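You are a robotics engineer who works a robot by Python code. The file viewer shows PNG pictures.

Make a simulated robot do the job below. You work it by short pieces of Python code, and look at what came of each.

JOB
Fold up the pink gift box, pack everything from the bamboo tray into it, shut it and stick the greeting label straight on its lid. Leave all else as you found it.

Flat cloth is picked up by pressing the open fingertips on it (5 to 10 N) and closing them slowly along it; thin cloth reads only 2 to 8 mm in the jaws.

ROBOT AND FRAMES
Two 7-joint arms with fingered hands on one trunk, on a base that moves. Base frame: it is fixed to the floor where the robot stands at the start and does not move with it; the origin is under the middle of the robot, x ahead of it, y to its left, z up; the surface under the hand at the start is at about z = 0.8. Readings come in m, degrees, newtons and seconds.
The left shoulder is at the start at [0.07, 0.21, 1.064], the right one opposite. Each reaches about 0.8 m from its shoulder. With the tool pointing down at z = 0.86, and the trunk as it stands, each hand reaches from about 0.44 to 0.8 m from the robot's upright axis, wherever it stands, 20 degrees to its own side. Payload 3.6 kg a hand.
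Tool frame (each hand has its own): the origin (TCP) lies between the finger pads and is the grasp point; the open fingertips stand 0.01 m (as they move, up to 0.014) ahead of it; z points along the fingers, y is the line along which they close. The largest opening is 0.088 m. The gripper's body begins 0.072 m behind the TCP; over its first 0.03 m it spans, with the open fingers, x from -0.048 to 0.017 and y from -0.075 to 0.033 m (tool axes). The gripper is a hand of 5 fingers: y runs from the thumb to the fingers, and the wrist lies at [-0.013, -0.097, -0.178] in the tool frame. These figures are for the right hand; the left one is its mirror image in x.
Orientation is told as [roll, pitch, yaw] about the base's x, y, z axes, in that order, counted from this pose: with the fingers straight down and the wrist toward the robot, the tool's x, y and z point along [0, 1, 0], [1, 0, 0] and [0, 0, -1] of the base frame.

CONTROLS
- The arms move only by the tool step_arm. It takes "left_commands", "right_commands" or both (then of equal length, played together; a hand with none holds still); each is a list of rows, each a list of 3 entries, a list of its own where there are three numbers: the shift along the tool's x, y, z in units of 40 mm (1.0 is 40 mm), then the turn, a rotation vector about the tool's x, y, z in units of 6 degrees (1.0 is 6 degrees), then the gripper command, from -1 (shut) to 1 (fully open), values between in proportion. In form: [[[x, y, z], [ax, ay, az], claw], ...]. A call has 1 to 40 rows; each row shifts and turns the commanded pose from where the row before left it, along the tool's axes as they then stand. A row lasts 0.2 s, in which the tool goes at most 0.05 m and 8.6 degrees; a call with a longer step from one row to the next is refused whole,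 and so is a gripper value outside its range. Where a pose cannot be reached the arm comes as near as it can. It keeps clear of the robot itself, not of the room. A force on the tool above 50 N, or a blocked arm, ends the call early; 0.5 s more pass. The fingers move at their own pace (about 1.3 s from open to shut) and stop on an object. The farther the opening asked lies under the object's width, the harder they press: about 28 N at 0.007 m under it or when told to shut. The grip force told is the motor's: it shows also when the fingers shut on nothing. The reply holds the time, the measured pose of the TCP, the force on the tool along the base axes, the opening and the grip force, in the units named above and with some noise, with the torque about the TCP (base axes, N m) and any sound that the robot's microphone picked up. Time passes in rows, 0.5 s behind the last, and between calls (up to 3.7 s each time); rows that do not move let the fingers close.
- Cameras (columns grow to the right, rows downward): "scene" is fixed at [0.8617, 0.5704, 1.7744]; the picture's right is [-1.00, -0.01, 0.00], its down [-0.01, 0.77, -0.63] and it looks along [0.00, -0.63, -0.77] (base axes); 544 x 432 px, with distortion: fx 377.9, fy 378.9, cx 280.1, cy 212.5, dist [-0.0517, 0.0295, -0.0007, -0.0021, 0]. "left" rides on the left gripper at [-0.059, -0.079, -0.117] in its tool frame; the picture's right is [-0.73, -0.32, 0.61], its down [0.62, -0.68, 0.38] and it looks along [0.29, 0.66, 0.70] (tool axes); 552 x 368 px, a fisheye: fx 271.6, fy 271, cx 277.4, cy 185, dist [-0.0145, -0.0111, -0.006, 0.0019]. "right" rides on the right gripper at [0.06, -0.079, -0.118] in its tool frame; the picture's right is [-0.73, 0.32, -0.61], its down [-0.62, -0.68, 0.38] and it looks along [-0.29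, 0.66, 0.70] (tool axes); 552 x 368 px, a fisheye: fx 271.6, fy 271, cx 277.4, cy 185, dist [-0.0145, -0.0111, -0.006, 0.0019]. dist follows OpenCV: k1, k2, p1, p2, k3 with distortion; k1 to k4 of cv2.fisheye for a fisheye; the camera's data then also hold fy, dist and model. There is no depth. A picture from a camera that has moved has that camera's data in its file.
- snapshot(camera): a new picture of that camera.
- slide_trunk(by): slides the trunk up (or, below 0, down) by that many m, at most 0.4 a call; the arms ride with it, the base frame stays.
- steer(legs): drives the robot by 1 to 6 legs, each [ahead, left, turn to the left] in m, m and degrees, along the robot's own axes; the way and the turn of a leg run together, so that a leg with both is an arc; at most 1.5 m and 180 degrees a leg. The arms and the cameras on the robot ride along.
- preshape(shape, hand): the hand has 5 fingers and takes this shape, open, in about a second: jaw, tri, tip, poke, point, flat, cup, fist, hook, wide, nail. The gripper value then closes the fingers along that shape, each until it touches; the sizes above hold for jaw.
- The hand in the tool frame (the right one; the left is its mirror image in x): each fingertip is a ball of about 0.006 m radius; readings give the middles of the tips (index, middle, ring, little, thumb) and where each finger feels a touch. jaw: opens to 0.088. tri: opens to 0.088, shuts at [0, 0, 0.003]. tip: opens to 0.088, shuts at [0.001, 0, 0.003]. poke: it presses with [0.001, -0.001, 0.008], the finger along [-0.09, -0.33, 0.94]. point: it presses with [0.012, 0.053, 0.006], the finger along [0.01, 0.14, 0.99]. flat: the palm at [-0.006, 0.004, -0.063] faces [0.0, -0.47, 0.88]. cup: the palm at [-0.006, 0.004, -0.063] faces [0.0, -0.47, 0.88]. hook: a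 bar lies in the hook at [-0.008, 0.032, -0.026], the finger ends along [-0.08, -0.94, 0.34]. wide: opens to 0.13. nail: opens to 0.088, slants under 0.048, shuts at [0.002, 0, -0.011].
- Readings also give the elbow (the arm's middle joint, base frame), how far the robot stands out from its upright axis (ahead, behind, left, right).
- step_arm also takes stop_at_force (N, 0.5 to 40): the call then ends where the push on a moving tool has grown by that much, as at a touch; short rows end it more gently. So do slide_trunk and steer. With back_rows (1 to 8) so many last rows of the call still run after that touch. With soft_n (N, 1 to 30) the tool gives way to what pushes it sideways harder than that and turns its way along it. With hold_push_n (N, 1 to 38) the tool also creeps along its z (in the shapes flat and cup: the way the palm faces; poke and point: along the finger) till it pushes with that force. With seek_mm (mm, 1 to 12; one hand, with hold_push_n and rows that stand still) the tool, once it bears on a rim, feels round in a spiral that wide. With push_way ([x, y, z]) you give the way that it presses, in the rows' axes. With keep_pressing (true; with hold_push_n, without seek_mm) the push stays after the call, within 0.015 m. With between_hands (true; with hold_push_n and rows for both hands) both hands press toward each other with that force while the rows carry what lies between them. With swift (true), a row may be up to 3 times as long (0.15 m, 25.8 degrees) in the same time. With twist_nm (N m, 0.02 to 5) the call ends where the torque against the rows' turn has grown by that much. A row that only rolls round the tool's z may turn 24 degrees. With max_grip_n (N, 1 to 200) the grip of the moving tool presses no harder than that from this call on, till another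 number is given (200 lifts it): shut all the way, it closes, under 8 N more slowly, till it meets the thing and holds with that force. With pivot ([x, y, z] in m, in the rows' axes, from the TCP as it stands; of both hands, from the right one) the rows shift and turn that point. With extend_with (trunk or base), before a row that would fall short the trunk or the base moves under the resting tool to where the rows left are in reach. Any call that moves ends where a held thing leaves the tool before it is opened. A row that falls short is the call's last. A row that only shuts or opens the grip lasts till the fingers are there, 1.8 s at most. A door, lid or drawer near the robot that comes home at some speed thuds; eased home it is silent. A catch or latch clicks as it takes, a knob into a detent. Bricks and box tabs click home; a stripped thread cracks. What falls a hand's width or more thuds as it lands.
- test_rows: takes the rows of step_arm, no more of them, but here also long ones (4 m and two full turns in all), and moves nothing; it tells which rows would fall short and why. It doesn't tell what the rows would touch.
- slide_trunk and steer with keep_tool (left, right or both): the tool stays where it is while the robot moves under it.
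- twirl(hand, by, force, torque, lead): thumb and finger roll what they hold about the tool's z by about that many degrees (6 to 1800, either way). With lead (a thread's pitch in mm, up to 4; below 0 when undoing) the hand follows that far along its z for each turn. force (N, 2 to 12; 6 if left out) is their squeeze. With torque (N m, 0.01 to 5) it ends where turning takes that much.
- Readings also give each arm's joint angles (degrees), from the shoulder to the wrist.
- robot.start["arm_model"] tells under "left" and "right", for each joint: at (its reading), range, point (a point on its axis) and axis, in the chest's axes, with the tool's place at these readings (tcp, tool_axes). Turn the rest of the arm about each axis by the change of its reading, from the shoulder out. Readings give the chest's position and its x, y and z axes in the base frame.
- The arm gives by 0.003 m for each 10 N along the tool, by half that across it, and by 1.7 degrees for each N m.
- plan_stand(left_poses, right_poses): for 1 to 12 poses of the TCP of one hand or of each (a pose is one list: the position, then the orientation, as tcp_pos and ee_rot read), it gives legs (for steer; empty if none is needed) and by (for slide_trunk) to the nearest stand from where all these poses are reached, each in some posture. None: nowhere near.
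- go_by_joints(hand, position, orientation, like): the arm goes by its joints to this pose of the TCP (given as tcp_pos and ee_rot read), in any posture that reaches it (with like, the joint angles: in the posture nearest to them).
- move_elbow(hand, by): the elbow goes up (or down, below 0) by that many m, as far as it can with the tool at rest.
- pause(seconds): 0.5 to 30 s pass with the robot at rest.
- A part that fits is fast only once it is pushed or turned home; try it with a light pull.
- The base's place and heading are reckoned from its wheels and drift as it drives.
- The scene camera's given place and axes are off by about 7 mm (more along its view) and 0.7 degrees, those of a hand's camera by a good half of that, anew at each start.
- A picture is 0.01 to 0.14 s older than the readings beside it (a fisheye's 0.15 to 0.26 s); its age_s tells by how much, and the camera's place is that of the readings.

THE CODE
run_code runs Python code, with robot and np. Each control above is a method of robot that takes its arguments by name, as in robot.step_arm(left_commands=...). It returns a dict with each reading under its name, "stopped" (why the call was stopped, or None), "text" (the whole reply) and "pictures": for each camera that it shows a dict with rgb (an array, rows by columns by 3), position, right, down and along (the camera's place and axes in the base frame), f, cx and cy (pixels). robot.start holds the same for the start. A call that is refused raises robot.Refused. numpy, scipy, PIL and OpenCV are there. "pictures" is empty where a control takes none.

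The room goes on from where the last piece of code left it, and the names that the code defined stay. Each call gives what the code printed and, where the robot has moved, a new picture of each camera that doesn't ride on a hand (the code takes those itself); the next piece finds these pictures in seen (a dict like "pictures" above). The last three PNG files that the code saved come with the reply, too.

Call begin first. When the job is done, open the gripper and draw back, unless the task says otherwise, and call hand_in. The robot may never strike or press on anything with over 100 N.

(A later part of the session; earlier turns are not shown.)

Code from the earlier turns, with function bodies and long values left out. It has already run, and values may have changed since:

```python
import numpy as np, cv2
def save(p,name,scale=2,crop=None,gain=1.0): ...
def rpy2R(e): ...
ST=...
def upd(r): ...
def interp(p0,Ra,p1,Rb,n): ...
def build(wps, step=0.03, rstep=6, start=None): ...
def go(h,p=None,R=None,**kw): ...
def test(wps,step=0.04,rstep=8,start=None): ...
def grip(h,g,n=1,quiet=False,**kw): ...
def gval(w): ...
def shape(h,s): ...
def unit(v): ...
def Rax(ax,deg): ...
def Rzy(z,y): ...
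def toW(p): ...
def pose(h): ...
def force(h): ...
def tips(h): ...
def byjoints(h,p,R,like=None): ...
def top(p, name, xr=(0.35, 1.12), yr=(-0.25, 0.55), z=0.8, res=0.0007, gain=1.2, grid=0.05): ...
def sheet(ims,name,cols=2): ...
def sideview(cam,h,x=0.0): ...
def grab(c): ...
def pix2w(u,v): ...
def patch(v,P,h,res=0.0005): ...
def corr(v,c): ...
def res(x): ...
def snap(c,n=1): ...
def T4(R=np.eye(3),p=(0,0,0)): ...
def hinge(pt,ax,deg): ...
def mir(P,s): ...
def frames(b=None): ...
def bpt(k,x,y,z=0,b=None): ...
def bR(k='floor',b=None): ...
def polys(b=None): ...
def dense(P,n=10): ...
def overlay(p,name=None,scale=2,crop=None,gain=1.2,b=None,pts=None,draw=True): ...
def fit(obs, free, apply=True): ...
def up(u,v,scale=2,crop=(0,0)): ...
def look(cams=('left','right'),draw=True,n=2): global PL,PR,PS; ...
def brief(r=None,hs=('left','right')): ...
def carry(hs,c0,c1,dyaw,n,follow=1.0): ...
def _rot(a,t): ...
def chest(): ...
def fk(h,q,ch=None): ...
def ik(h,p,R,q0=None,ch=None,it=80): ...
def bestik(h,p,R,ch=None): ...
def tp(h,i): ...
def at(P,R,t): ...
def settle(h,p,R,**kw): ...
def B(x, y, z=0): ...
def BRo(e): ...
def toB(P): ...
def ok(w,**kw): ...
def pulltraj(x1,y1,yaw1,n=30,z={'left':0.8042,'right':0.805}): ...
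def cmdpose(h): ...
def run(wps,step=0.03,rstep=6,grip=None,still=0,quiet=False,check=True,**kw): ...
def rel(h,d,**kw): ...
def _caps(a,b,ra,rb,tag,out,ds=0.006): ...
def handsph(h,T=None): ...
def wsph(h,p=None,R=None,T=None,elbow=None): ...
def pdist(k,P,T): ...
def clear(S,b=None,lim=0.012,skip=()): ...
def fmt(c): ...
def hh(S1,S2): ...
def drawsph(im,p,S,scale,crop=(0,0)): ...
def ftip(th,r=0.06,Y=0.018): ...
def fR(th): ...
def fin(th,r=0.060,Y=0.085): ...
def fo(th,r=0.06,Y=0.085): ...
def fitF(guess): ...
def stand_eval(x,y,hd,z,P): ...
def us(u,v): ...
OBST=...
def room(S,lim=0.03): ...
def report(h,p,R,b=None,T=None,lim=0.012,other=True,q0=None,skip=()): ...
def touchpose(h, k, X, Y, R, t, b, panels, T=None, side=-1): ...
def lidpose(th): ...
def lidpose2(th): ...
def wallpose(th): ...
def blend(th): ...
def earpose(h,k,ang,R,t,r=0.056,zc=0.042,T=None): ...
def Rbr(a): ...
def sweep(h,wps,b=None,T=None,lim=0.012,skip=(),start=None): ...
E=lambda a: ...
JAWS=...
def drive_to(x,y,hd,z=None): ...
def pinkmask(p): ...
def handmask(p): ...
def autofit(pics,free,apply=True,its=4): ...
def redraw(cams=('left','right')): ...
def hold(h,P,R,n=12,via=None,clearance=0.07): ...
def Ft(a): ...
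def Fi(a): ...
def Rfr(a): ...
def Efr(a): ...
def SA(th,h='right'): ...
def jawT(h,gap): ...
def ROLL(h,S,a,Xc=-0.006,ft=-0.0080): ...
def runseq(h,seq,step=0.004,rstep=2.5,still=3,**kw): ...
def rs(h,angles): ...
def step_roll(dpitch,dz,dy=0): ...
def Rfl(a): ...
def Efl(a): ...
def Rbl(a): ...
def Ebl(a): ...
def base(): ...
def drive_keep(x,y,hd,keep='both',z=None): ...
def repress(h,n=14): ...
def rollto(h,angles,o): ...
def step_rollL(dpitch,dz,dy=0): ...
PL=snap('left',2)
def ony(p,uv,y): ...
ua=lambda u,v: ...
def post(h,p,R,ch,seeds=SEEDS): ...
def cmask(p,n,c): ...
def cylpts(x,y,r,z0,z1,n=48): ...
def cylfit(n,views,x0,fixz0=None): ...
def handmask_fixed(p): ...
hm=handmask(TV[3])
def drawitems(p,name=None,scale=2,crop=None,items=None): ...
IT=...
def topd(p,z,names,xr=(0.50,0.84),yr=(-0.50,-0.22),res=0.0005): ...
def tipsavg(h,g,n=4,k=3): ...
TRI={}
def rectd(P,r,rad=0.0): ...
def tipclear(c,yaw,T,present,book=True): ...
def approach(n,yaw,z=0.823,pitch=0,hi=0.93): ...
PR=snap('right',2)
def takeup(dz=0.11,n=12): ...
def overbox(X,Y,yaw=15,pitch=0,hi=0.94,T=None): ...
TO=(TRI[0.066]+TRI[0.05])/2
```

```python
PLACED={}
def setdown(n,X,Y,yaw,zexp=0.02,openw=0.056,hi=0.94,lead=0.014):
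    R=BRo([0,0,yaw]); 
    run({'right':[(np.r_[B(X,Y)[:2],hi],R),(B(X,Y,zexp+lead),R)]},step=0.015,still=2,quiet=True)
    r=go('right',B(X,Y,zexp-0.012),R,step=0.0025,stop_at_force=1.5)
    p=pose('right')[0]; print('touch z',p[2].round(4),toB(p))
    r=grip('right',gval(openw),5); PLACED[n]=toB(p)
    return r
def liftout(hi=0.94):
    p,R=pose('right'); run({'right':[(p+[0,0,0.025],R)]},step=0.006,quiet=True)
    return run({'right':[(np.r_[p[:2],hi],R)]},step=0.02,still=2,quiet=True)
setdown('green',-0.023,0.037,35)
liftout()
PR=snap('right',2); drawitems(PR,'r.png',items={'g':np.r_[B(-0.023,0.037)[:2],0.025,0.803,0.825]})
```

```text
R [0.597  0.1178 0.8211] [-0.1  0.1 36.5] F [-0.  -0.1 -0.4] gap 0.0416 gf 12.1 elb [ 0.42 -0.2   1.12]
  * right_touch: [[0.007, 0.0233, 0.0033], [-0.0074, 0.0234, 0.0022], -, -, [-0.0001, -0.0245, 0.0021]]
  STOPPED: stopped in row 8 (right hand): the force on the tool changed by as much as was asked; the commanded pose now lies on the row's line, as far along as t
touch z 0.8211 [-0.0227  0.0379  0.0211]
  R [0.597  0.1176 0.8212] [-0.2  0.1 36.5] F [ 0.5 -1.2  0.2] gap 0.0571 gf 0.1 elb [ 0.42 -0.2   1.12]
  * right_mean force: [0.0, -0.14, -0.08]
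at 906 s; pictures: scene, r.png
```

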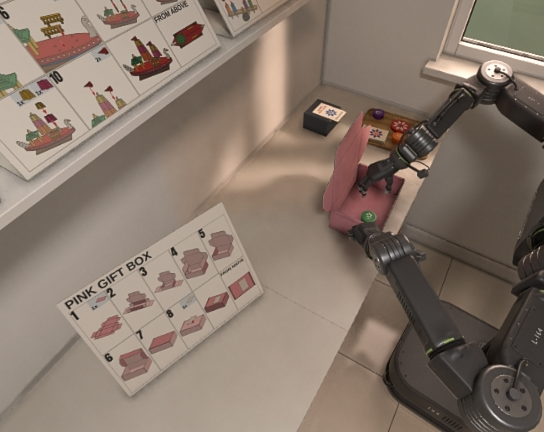

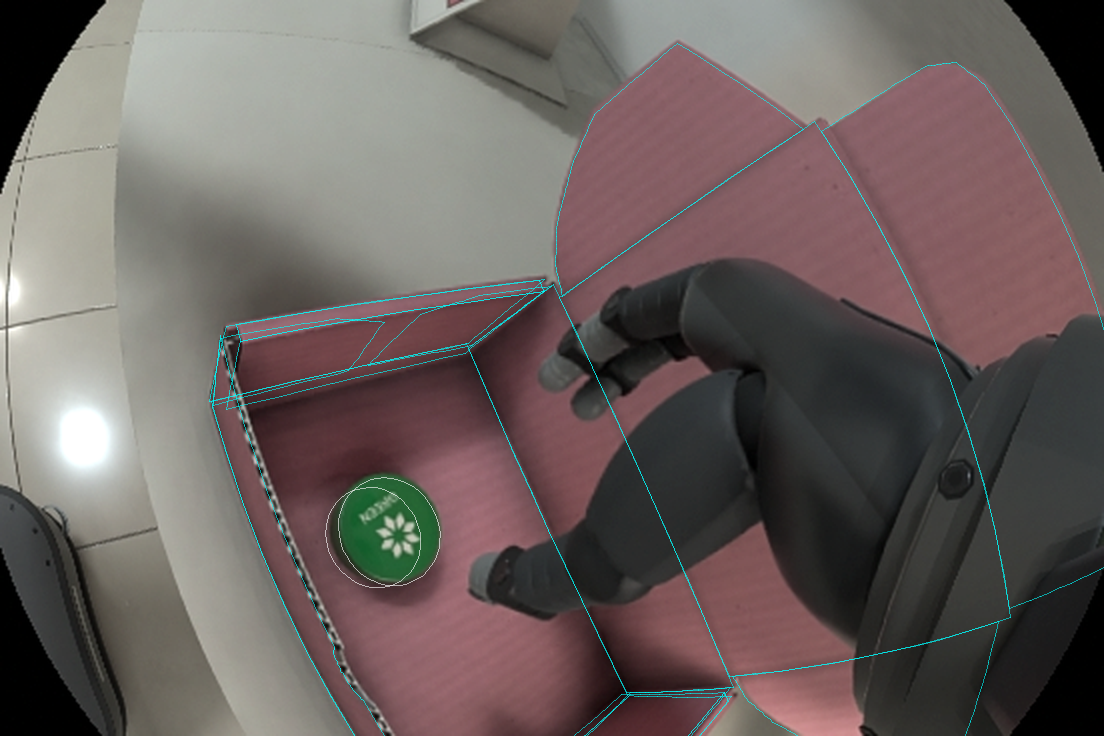

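```python
def totray(yaw=10):
    grip('right',gval(0.064),1,quiet=True)
    return run({'right':[(np.array([0.60,-0.2,0.94]),rpy2R([0,0,yaw]))]},step=0.025,quiet=True)
totray()
r=approach('orange',-25,z=0.8235)
PR=snap('right',2); drawitems(PR,'a.png')
if not r['stopped']:
    takeup()
    if 0.038<ST['right_finger_gap']<0.05:
        overbox(-0.023,-0.037,35); setdown('orange',-0.023,-0.037,35,zexp=0.022); liftout()
PR=snap('right',2); drawitems(PR,'r.png',items={k:np.r_[B(*v[:2])[:2],0.025,0.803,0.825] for k,v in PLACED.items()})
```

```text
sweep ik 21 |  | camera-index:468
  R [ 0.6464 -0.3239  0.8244] [  0.    0.1 -25. ] F [ 0.3 -0.1 -0.4] gap 0.0646 gf 0.1 elb [ 0.3  -0.35  1.13]
  * right_mean force: [0.46, -0.12, 0.01]
  R [ 0.6464 -0.3239  0.8244] [  0.    0.1 -25. ] F [-0.6  0.9  0.1] gap 0.0417 gf 11.8 elb [ 0.3  -0.35  1.13]
  * right_mean force: [0.01, -0.09, 0.02]
  * right_touch: [[0.007, 0.024, 0.0032], [-0.0055, 0.0223, 0.0031], -, -, [-0.0008, -0.0255, 0.0033]]
  R [ 0.647  -0.3236  0.9353] [  0.    0.1 -25. ] F [-0.1  0.5 -0.2] gap 0.0415 gf 11.9 elb [ 0.27 -0.36  1.18]
  * right_mean force: [-0.19, 0.04, -0.2]
  * right_touch: [[0.0072, 0.0243, 0.0024], [-0.0067, 0.0219, 0.0032], -, -, [-0.0003, -0.0249, 0.0029]]
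sweep ik 24 | F/thumb:12 | index-index:259
  R [0.5995 0.0447 0.9434] [ 0.3 -0.1 36.4] F [-0.1 -0.  -0.5] gap 0.0416 gf 11.8 elb [ 0.38 -0.27  1.19]
  * right_mean force: [0.47, 0.21, -0.38]
  * right_touch: [[0.0066, 0.0239, 0.0029], [-0.0075, 0.0227, 0.0033], -, -, [-0.0013, -0.0254, 0.0025]]
  R [0.5989 0.0435 0.8213] [ 0.3  0.  36.4] F [ 0.5  0.3 -0.5] gap 0.0416 gf 12.2 elb [ 0.4  -0.26  1.12]
  * right_touch: [[0.0065, 0.0233, 0.0026], [-0.0067, 0.0222, 0.003], -, -, [-0.0012, -0.0252, 0.0031]]
  STOPPED: stopped in row 8 (right hand): the force on the tool changed by as much as was asked; the commanded pose now lies on the row's line, as far along as t
touch z 0.8213 [-0.0229 -0.0364  0.0213]
  R [0.5989 0.0435 0.8214] [ 0.3 -0.1 36.4] F [1.3 0.7 0.4] gap 0.0561 gf 0.0 elb [ 0.4  -0.26  1.12]
  * right_mean force: [-0.05, 0.06, 0.04]
at 935 s; pictures: scene, a.png, r.png
```

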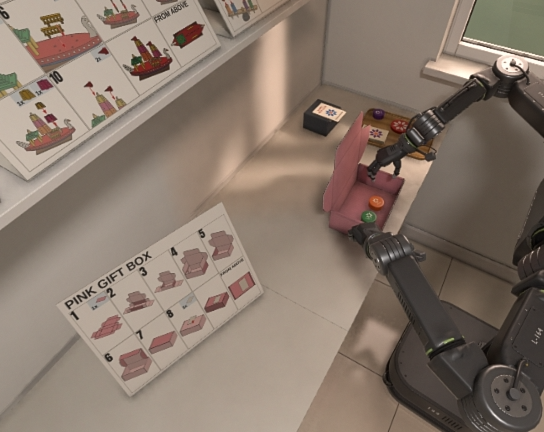

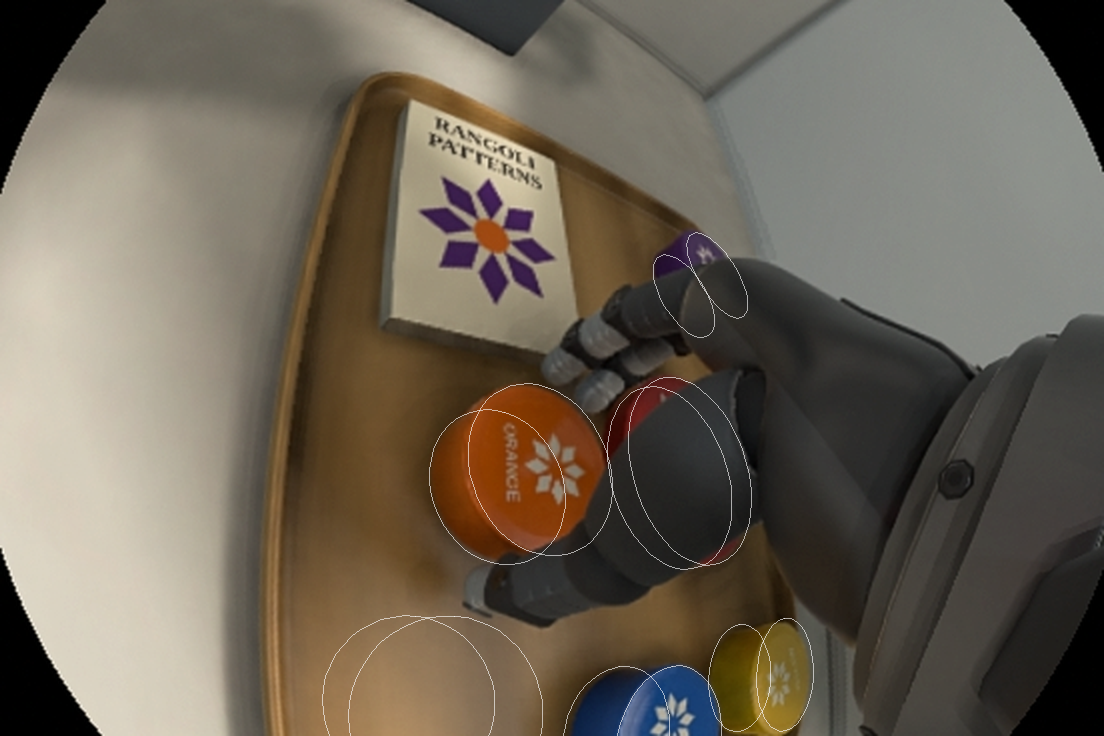

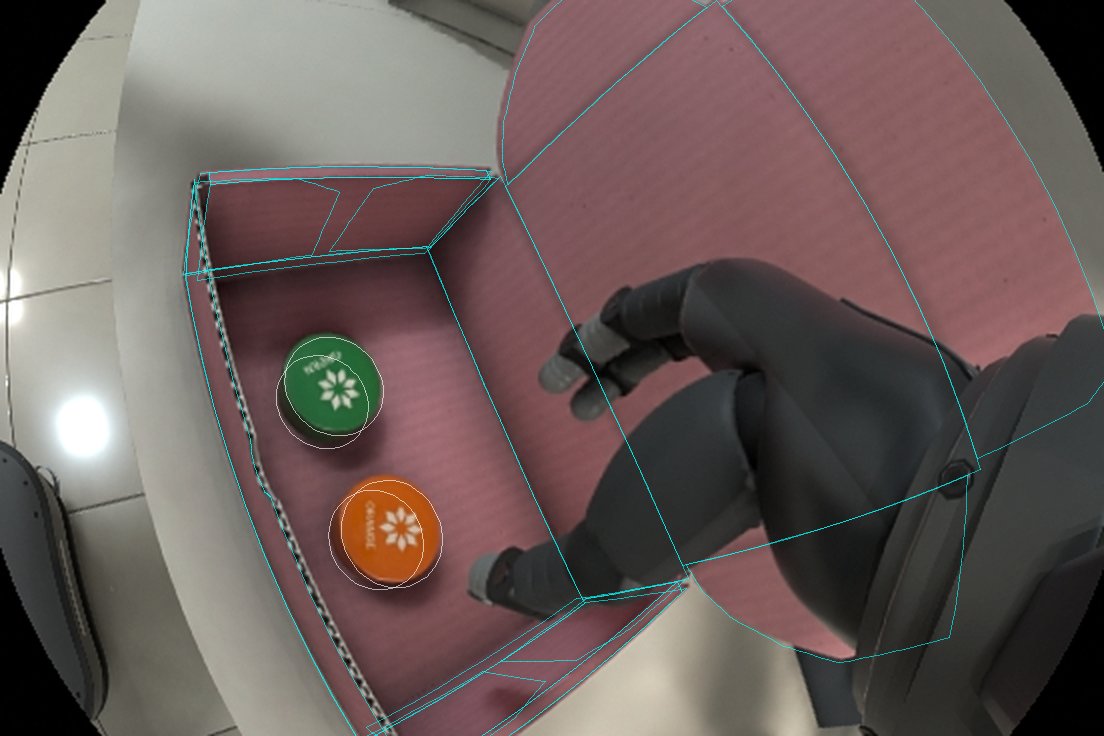

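```python
def movejar(n,yaw,z,X,Y,pyaw,pic='a.png'):
    global PR
    totray()
    r=approach(n,yaw,z=z)
    PR=snap('right',2); drawitems(PR,pic,items={n:IT[n]})
    if r['stopped']: return
    takeup()
    if not 0.038<ST['right_finger_gap']<0.05: print('bad grip'); return
    overbox(X,Y,pyaw); setdown(n,X,Y,pyaw,zexp=0.021); liftout()
    PR=snap('right',2); drawitems(PR,'r.png',items={k:np.r_[B(*v[:2])[:2],0.025,0.803,0.825] for k,v in PLACED.items()})
movejar('blue',-42,0.8235,0.022,0.072,0)
```

```text
sweep ik 12 |  | camera-index:467
  R [ 0.5655 -0.3695  0.8225] [  0.1   0.  -41.9] F [0.2 0.  0. ] gap 0.064 gf 0.0 elb [ 0.23 -0.38  1.14]
  * right_mean force: [-0.07, 0.08, -0.2]
  R [ 0.5656 -0.3698  0.8222] [  0.2   0.  -41.9] F [-0.4 -0.1  0.3] gap 0.042 gf 11.9 elb [ 0.23 -0.38  1.14]
  * right_mean force: [-0.07, 0.05, 0.03]
  * right_touch: [[0.0063, 0.0227, 0.0022], [-0.0054, 0.0228, 0.0027], -, -, [-0.0002, -0.0264, 0.0019]]
  R [ 0.5645 -0.3694  0.9319] [  0.2   0.  -41.9] F [ 0.4 -0.7  0.2] gap 0.0416 gf 12.0 elb [ 0.2  -0.39  1.15]
  * right_mean force: [0.04, 0.08, -0.52]
  * right_touch: [[0.0065, 0.0227, 0.0023], [-0.0058, 0.0226, 0.0026], -, -, [0.0003, -0.0246, 0.0028]]
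sweep ik 10 | B/middle:11 | camera-index:91
  R [0.6391 0.1538 0.939 ] [-0.4  0.1  2. ] F [-0.1  0.6 -0.4] gap 0.0409 gf 11.8 elb [ 0.44 -0.13  1.19]
  * right_mean force: [0.73, 0.21, -0.59]
  * right_touch: [[0.0053, 0.0232, 0.0026], [-0.0066, 0.0231, 0.0038], -, -, [0.0006, -0.025, 0.0015]]
  R [0.6407 0.1536 0.8206] [-0.4  0.1  1.9] F [0.  0.4 0.5] gap 0.0408 gf 11.9 elb [ 0.45 -0.11  1.12]
  * right_touch: [[0.007, 0.0234, 0.0031], [-0.006, 0.023, 0.003], -, -, [-0.001, -0.0252, 0.0025]]
  STOPPED: stopped in row 8 (right hand): the force on the tool changed by as much as was asked; the commanded pose now lies on the row's line, as far along as t
touch z 0.8206 [0.022  0.0725 0.0206]
  R [0.6403 0.1524 0.82  ] [-0.4  0.1  2. ] F [ 0.1  0.3 -0.8] gap 0.0564 gf 0.1 elb [ 0.45 -0.11  1.12]
  * right_mean force: [0.11, 0.03, 0.1]
at 964 s; pictures: scene, a.png, r.png
```

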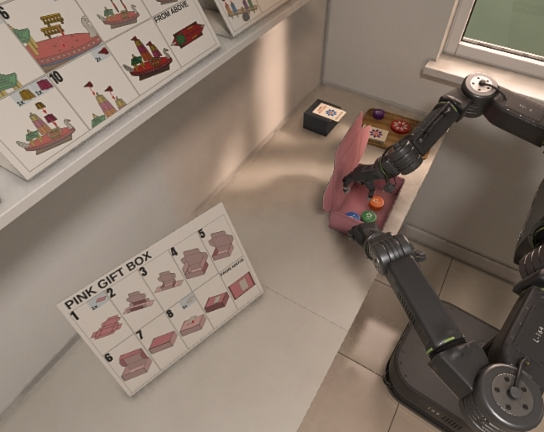

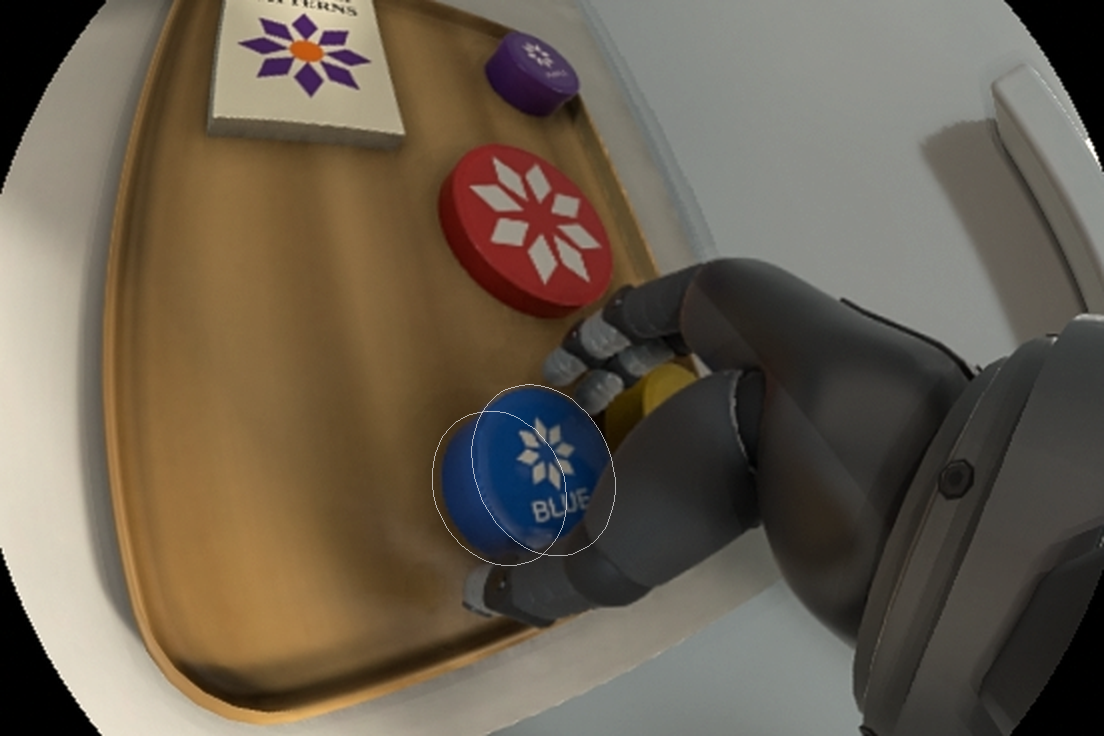

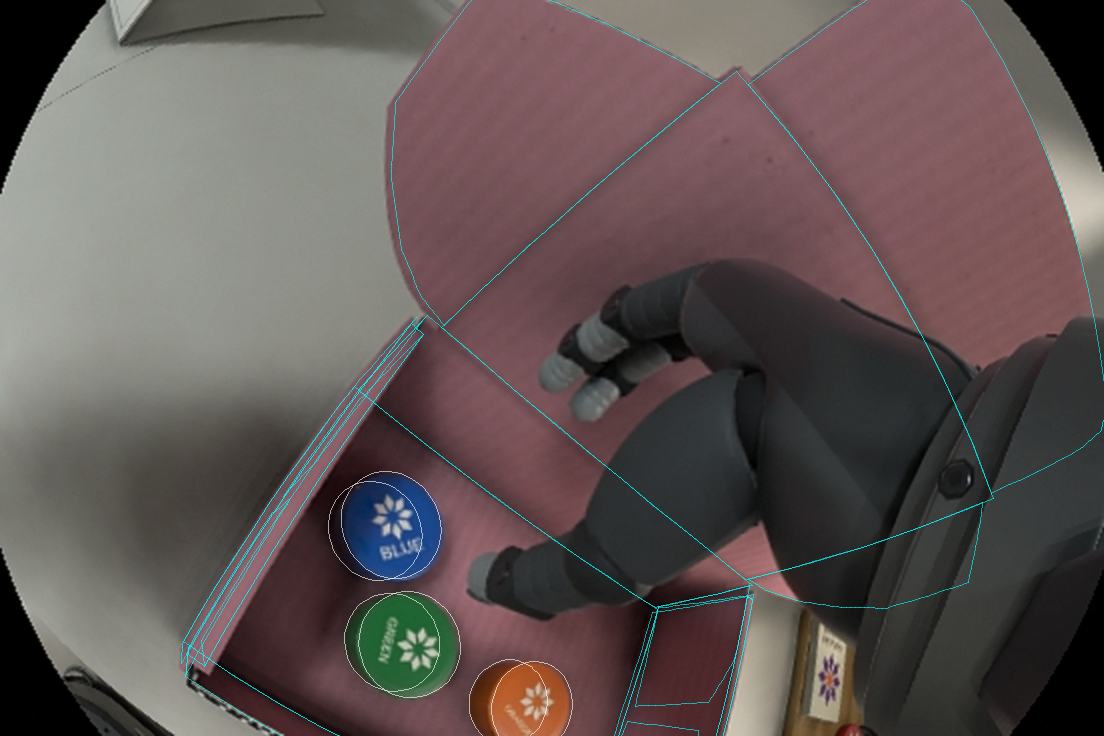

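```python
report('right',np.r_[IT['yellow'][:2],0.93],rpy2R([0,0,-25]),T=TRI[0.066]); report('right',np.r_[IT['yellow'][:2],0.824],rpy2R([0,0,-25]),T=TRI[0.066])
movejar('yellow',-25,0.8245,0.022,0.0,0)
```

```text
ik  32 | sill/palm:-12 | camera-index:658
ik  47 | sill/wrist:23 | camera-index:661
sweep ik 28 | sill/palm:-12 sill/wrist:17 | camera-index:471
  R [ 0.5769 -0.4467  0.8244] [  0.2  -0.1 -25.2] F [-0.4 -0.2  0. ] gap 0.0642 gf 0.0 elb [ 0.22 -0.39  1.14]
  * right_mean force: [0.01, -0.27, -0.48]
  R [ 0.577  -0.4469  0.8246] [  0.2  -0.1 -25.2] F [-0.5 -0.5  0.4] gap 0.0414 gf 12.4 elb [ 0.22 -0.39  1.14]
  * right_mean force: [-0.08, -0.26, 0.17]
  * right_touch: [[0.0055, 0.0225, 0.0038], [-0.006, 0.0213, 0.0041], -, -, [0.0009, -0.0257, 0.0024]]
  R [ 0.5753 -0.4485  0.9334] [  0.2  -0.1 -25.2] F [-1.2  0.6  0.3] gap 0.0409 gf 12.0 elb [ 0.19 -0.39  1.15]
  * right_mean force: [-0.17, -0.02, -0.08]
  * right_touch: [[0.0061, 0.0236, 0.0035], [-0.0059, 0.0213, 0.0043], -, -, [0.0012, -0.0255, 0.0025]]
sweep ik 13 | sill/palm:-1 B/middle:11 | camera-index:163
  R [0.646  0.0807 0.9421] [ 0.1 -0.2  1.1] F [-0.3  0.4  0.2] gap 0.0412 gf 11.9 elb [ 0.43 -0.2   1.19]
  * right_mean force: [0.57, 0.14, -0.7]
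  * right_touch: [[0.0066, 0.0226, 0.0043], [-0.0063, 0.0204, 0.0037], -, -, [0.0009, -0.0263, 0.0034]]
  R [0.6429 0.0827 0.8247] [ 0.2 -0.2  1.7] F [-0.1 -1.4 -0.1] gap 0.0405 gf 11.7 elb [ 0.43 -0.18  1.12]
  * right_touch: [[0.0067, 0.0232, 0.0039], [-0.0055, 0.0214, 0.0045], -, -, [0.0013, -0.0258, 0.0033]]
  STOPPED: stopped in row 8 (right hand): the force on the tool changed by as much as was asked; the commanded pose now lies on the row's line, as far along as t
touch z 0.8247 [0.0222 0.0016 0.0247]
  R [0.6428 0.0828 0.8246] [ 0.2 -0.2  1.7] F [-0.7  0.4  0.3] gap 0.0559 gf 0.0 elb [ 0.43 -0.18  1.12]
  * right_mean force: [-0.05, -0.04, 0.36]
at 997 s; pictures: scene, a.png, r.png
```

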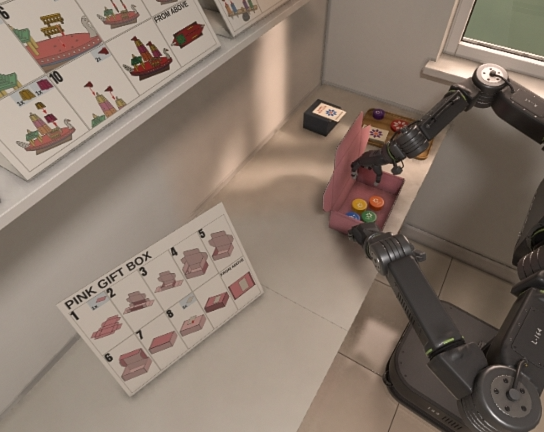

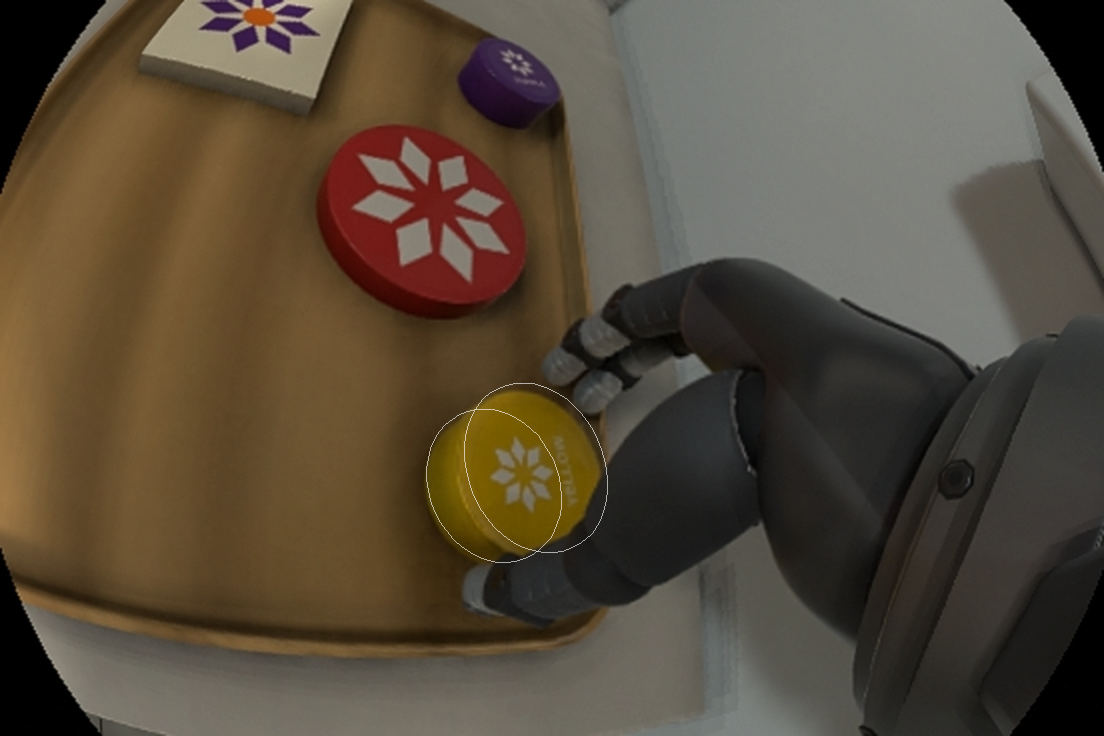

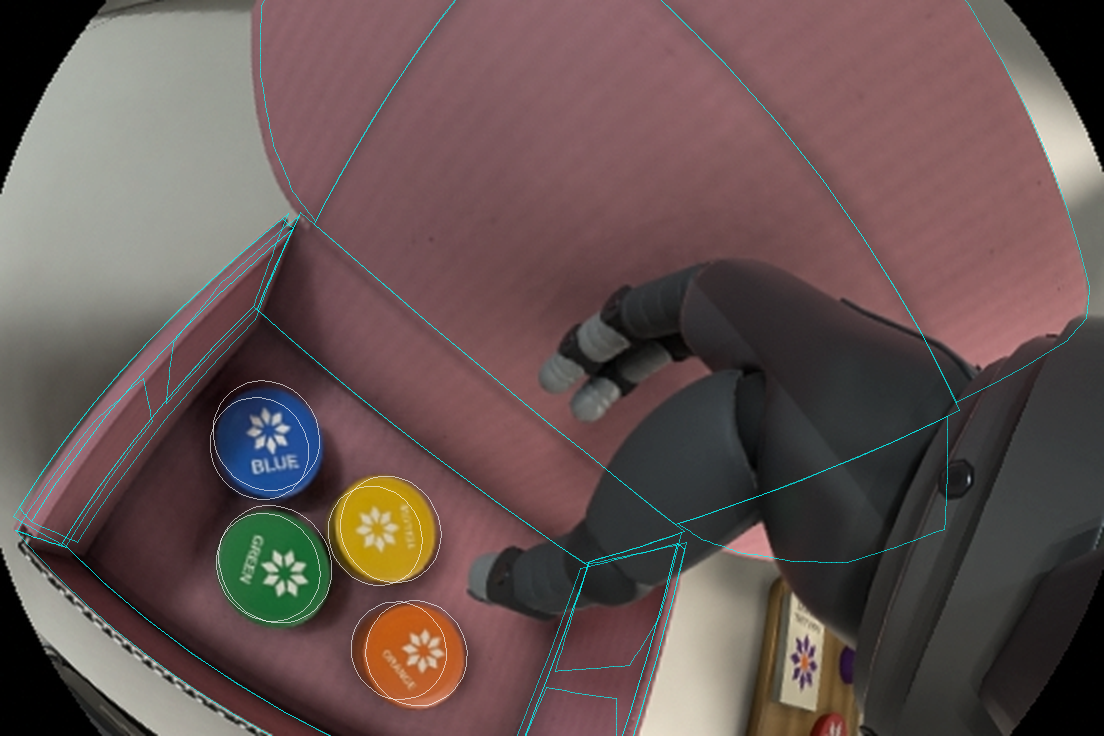

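```python
for yaw in(-15,-25,-35):
    for z in(0.824,0.87,0.92): print(yaw,z,end=' '); report('right',np.r_[IT['purple'][:2],z],rpy2R([0,0,yaw]),T=TRI[0.066],other=False)
sweep('right',[(np.array([0.60,-0.2,0.94]),rpy2R([0,0,10])),(np.r_[IT['purple'][:2],0.93],rpy2R([0,0,-25])),(np.r_[IT['purple'][:2],0.824],rpy2R([0,0,-25]))],T=TRI[0.066])
for yaw in(25,35): report('right',B(0.022,-0.072,0.022),BRo([0,0,yaw]),T=TO,skip=('floor',),other=False)
```

```text
-15 0.824 ik -44 | sill/wrist:23 | 
-15 0.87 ik -42 | sill/wrist:23 | 
-15 0.92 ik -33 | sill/wrist:24 | 
-25 0.824 ik -57 |  | 
-25 0.87 ik -41 |  | 
-25 0.92 ik -31 |  | 
-35 0.824 ik -53 |  | 
-35 0.87 ik -39 |  | 
-35 0.92 ik -29 |  | 
sweep ik -56 |  | camera-index:180
ik  36 | Tr/palm:8 Ir/palm:8 Ir/little:8 B/middle:9 Tr/little:9 Br/little:11 Br/palm:12 | 
ik  41 | Ir/thumb:8 Ir/little:9 Tr/little:11 Tr/palm:11 Ir/palm:11 B/middle:11 Tr/thumb:12 Fr/thumb:12 |
at 997 s; pictures: none, as the robot has not moved
```

```python
totray()
go('left',[0.47,0.40,1.0],None,quiet=True)
drive_to(0.12,0.055,-5)
w=[(np.array([0.70,-0.37,0.94]),rpy2R([0,-5,-28]))]
sweep('right',w); r=run({'right':w},step=0.02,still=3)
PR=snap('right',3); PR['hm']=hm
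sheet([topd(PR,0.826,['purple']),topd(PR,0.814,['red'])],'a.png'); save(PR,'r.png',2)
for yaw in(-15,-25):
    for z in(0.824,0.92): print(yaw,z,end=' '); report('right',np.r_[IT['purple'][:2],z],rpy2R([0,0,yaw]),T=TRI[0.066],other=False)
```

```text
None
  L [0.4993 0.3265 1.0015] [  0.  -10.2 -51.5] F [-0.4  0.7  0.5] gap 0.0296 gf 0.0 elb [0.17 0.56 1.12]
  R [ 0.6286 -0.2737  0.9409] [-0.2  0.2  9.8] F [ 0.9 -0.1 -0.1] gap 0.0638 gf 0.2 elb [ 0.28 -0.45  1.17]
[0.1218 0.0521 1.1443] -5.100000000000001
sweep ik 19 |  | camera-index:505
  R [ 0.7    -0.3697  0.9426] [  0.1  -5.1 -27.8] F [-0.3 -0.4  0. ] gap 0.0638 gf 0.1 elb [ 0.32 -0.43  1.17]
  * right_mean force: [-0.28, -0.88, -0.12]
-15 0.824 ik  38 | sill/wrist:23 | 
-15 0.92 ik  32 | sill/wrist:24 | 
-25 0.824 ik  40 |  | 
-25 0.92 ik  29 |  |
at 1006 s; pictures: scene, a.png, r.png
```

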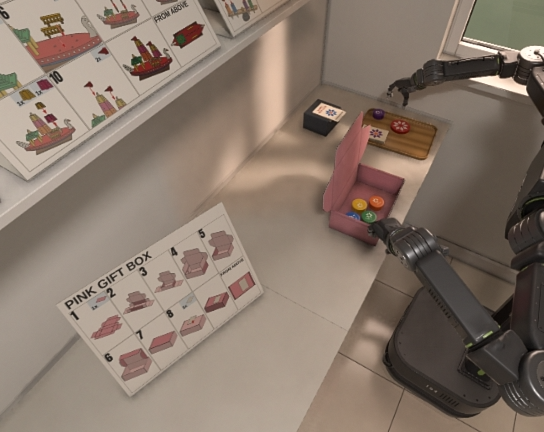

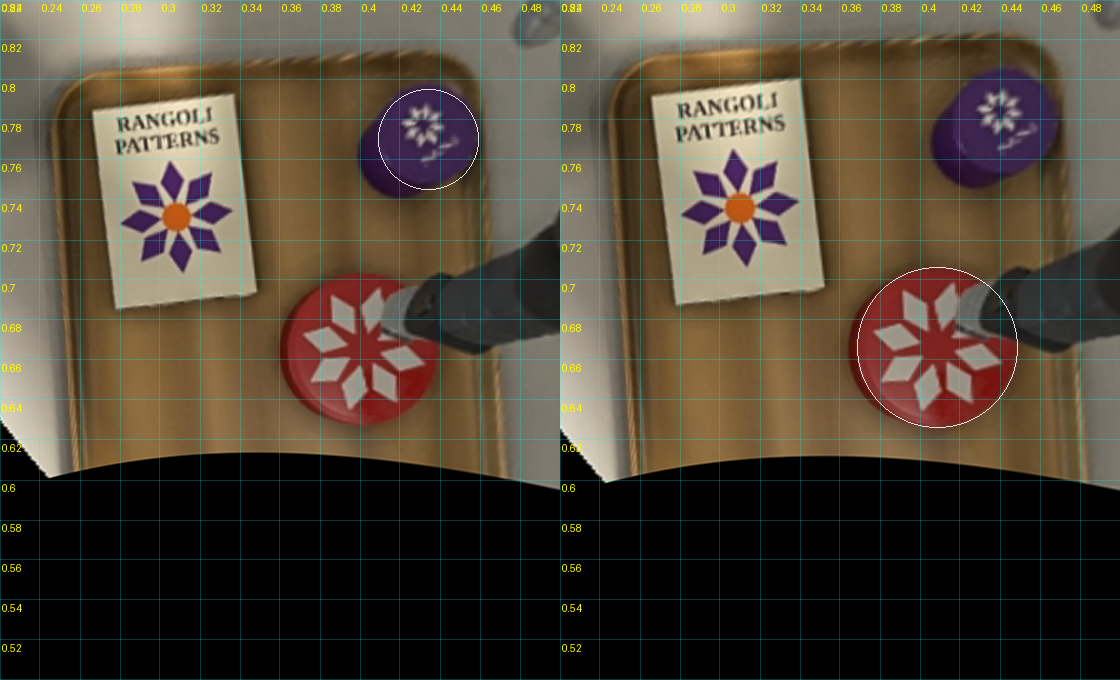

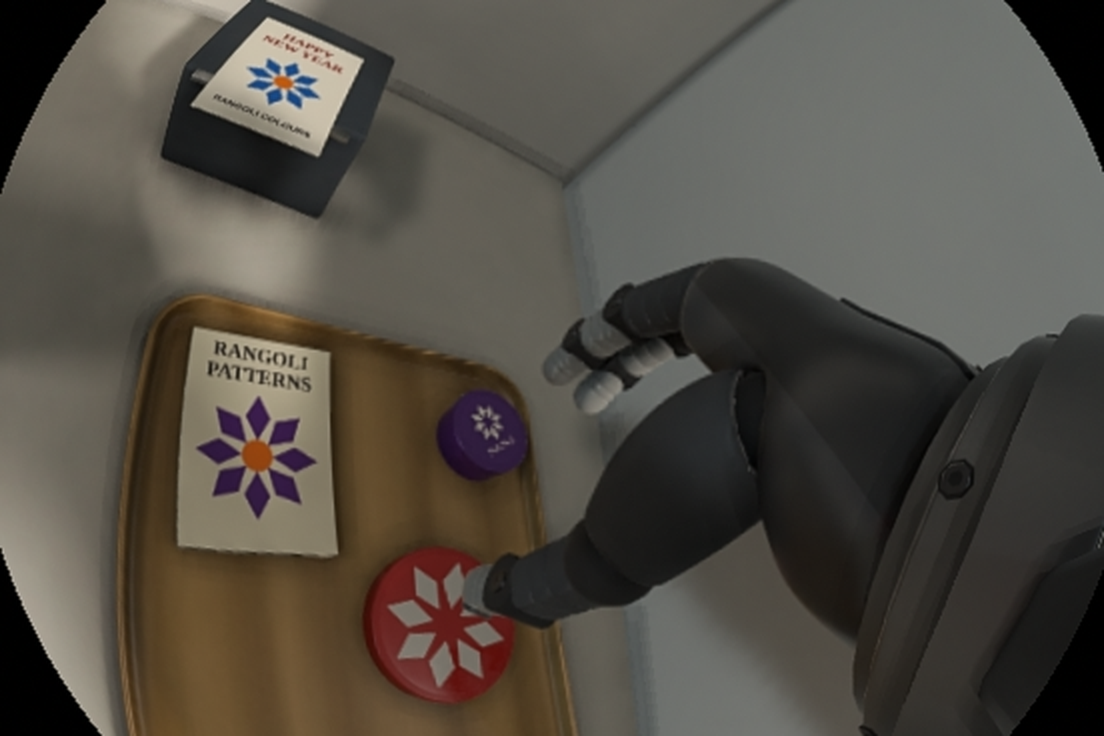

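```python
r=approach('purple',-25,z=0.8245,hi=0.91)
PR=snap('right',2); drawitems(PR,'a.png',items={'p':IT['purple']})
if not r['stopped']:
    takeup(0.09)
    if 0.038<ST['right_finger_gap']<0.05:
        def overbox(X,Y,yaw=15,pitch=0,hi=0.94,T=None):
            R=BRo([0,pitch,yaw]); P=B(X,Y,0); p0,R0_=pose('right')
            w=[(np.array([0.645,-0.2,hi]),R0_),(np.array([0.62,-0.08,hi]),interp(p0,R0_,P,R,2)[0][1]),(np.r_[P[:2],hi],R)]
            wst=sweep('right',w,T=T,skip=('floor',))
            if min(list(wst.values())+[1])<0.004: raise RuntimeError('too close')
            return run({'right':w},step=0.02,still=2)
        overbox(0.020,-0.072,30)
        look(); autofit([PL,PR],['x','y','yaw'],its=3); redraw()
```

```text
sweep ik 24 |  | camera-index:570
  R [ 0.7702 -0.4331  0.8258] [  0.   -0.2 -24.9] F [-0.4 -0.3 -0.1] gap 0.0638 gf 0.0 elb [ 0.4  -0.36  1.1 ]
  * right_mean force: [-0.36, -0.22, -0.29]
  R [ 0.7703 -0.4332  0.826 ] [ -0.   -0.3 -24.9] F [ 0.   0.4 -0.2] gap 0.0414 gf 11.8 elb [ 0.4  -0.36  1.1 ]
  * right_mean force: [-0.09, -0.15, 0.05]
  * right_touch: [[0.0067, 0.0235, 0.0046], [-0.0058, 0.0221, 0.0039], -, -, [-0.0001, -0.0259, 0.0027]]
  R [ 0.7707 -0.4348  0.9155] [  0.   -0.2 -24.9] F [0.3 0.1 0.2] gap 0.0413 gf 11.8 elb [ 0.38 -0.39  1.14]
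  * right_mean force: [-0.38, 0.16, -0.64]
  * right_touch: [[0.007, 0.0235, 0.0043], [-0.0064, 0.022, 0.0042], -, -, [-0.0006, -0.0263, 0.0025]]
sweep ik 9 |  | camera-index:259
  R [0.6437 0.0079 0.9397] [ 0.   0.1 31.6] F [0.1 0.5 1.3] gap 0.0408 gf 12.4 elb [ 0.44 -0.31  1.19]
  * right_mean force: [0.44, -0.15, -0.59]
  * right_touch: [[0.0063, 0.0222, 0.0042], [-0.0055, 0.0215, 0.0042], -, -, [0.0002, -0.026, 0.0021]]
{'x': 0.62, 'y': 0.0784, 'yaw': 2.8} n [207, 87] med 0.84
at 1023 s; pictures: scene, s.png, l.png, r.png
```

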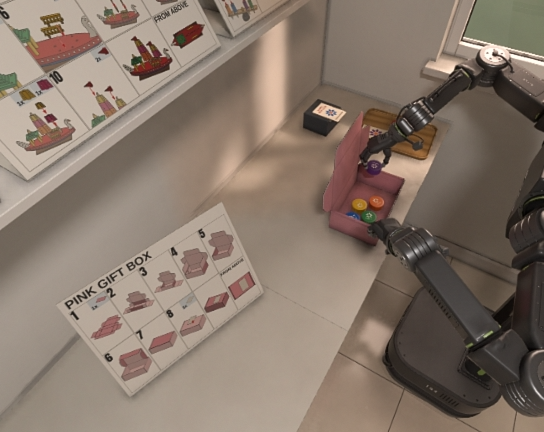

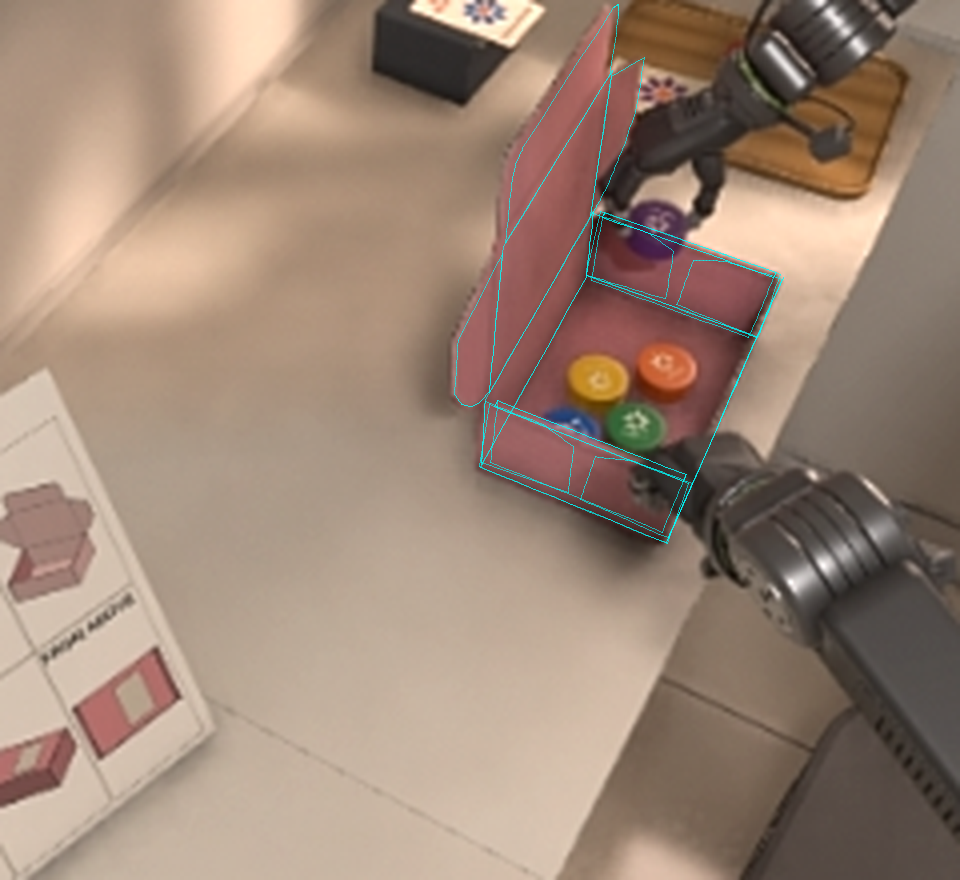

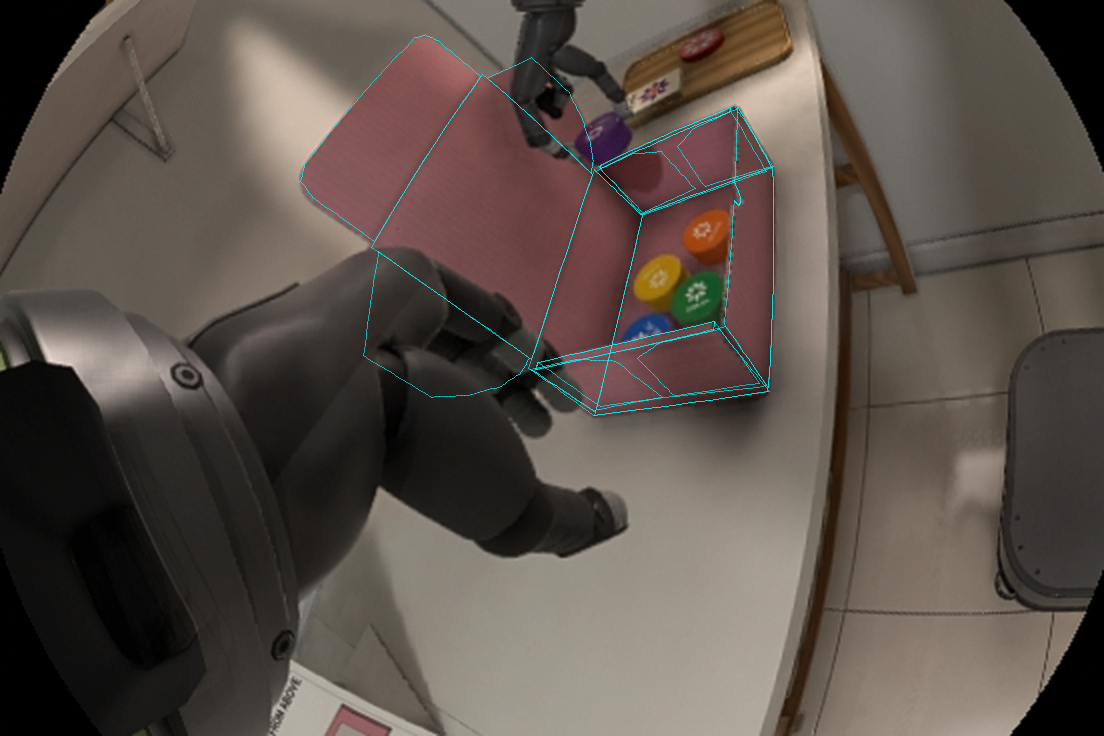

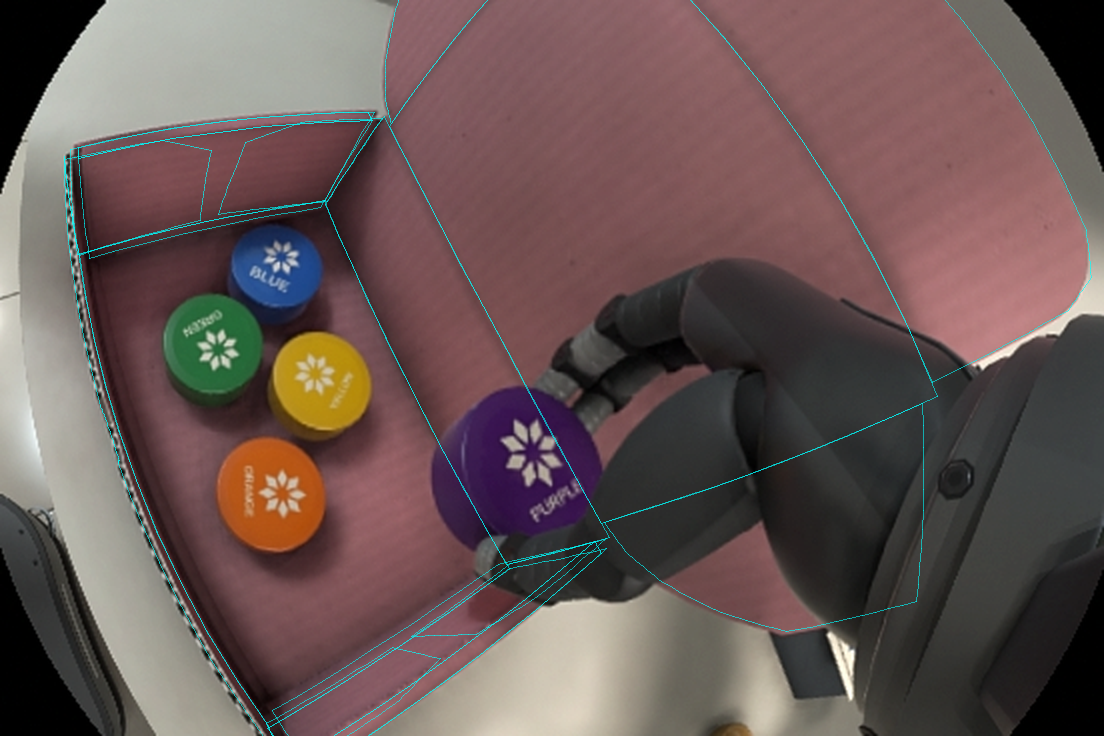

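```python
setdown('purple',0.020,-0.069,30,zexp=0.025); liftout()
PR=snap('right',2); drawitems(PR,'a.png',items={k:np.r_[B(*v[:2])[:2],0.025,0.803,0.825] for k,v in PLACED.items()})
grip('right',-1,1,quiet=True,max_grip_n=6)
R=rpy2R([0,0,-15])
w=[(np.array([0.62,-0.08,0.94]),rpy2R([0,0,10])),(np.array([0.645,-0.22,0.93]),R),(np.array([0.64,-0.32,0.835]),R)]
sweep('right',w,T=JAWS['right'])
run({'right':w},step=0.02,still=2,quiet=True)
def probe(h,P,zmin,R,f=1.5):
    go(h,P,R,step=0.012,still=2,quiet=True)
    r=go(h,np.r_[P[:2],zmin],R,step=0.002,stop_at_force=f,quiet=True)
    z=tips(h)[:,2].min()-0.006; print('probe',P[:2],'tcp z',pose(h)[0][2].round(4),'tip bottom',z.round(4),force(h).round(1),r['stopped'] is not None)
    go(h,P,R,step=0.008,quiet=True); return z
zf=probe('right',np.array([0.64,-0.32,0.832]),0.805,R)
zr=probe('right',np.array([0.666,-0.405,0.838]),0.812,R)
zb=probe('right',np.array([0.735,-0.315,0.836]),0.81,R)
```

```text
R [0.6437 0.0117 0.8253] [ 0.   0.  32.6] F [-0.8  0.4  1.2] gap 0.0407 gf 11.5 elb [ 0.45 -0.29  1.12]
  * right_touch: [[0.0057, 0.0231, 0.0042], [-0.0056, 0.0222, 0.0036], -, -, [-0.0012, -0.0264, 0.0029]]
  STOPPED: stopped in row 9 (right hand): the force on the tool changed by as much as was asked; the commanded pose now lies on the row's line, as far along as t
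touch z 0.8253 [ 0.0204 -0.0678  0.0253]
  R [0.6428 0.0105 0.8233] [ 0.   0.  32.6] F [-0.7  0.2  1.2] gap 0.0561 gf 0.0 elb [ 0.45 -0.29  1.12]
  * right_mean force: [-0.06, -0.14, 0.09]
sweep ik 14 | sill/arm:13 | camera-index:267
  R [ 0.6404 -0.3202  0.8151] [ -0.1   0.  -14.9] F [-1.5 -0.8  0.5] gap 0.0 gf 5.5 elb [ 0.32 -0.43  1.13]
  STOPPED: stopped in row 12 (right hand): the force on the tool changed by as much as was asked; the commanded pose now lies on the row's line, as far along as 
probe [ 0.64 -0.32] tcp z 0.8151 tip bottom 0.8058 [-1.5 -0.8  0.5] True
  R [ 0.6672 -0.4033  0.826 ] [ -0.1   0.  -14.9] F [ 0.3 -0.1  0.4] gap 0.0 gf 5.5 elb [ 0.31 -0.44  1.14]
  STOPPED: stopped in row 8 (right hand): the force on the tool changed by as much as was asked; the commanded pose now lies on the row's line, as far along as t
probe [ 0.666 -0.405] tcp z 0.826 tip bottom 0.8167 [ 0.3 -0.1  0.4] True
  R [ 0.735  -0.3145  0.8234] [ -0.1  -0.1 -14.9] F [ 0.1 -0.2 -0.3] gap 0.0 gf 6.2 elb [ 0.38 -0.39  1.12]
  STOPPED: stopped in row 10 (right hand): the force on the tool changed by as much as was asked; the commanded pose now lies on the row's line, as far along as 
probe [ 0.735 -0.315] tcp z 0.8234 tip bottom 0.8141 [ 0.1 -0.2 -0.3] True
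at 1060 s; pictures: scene, a.png
```

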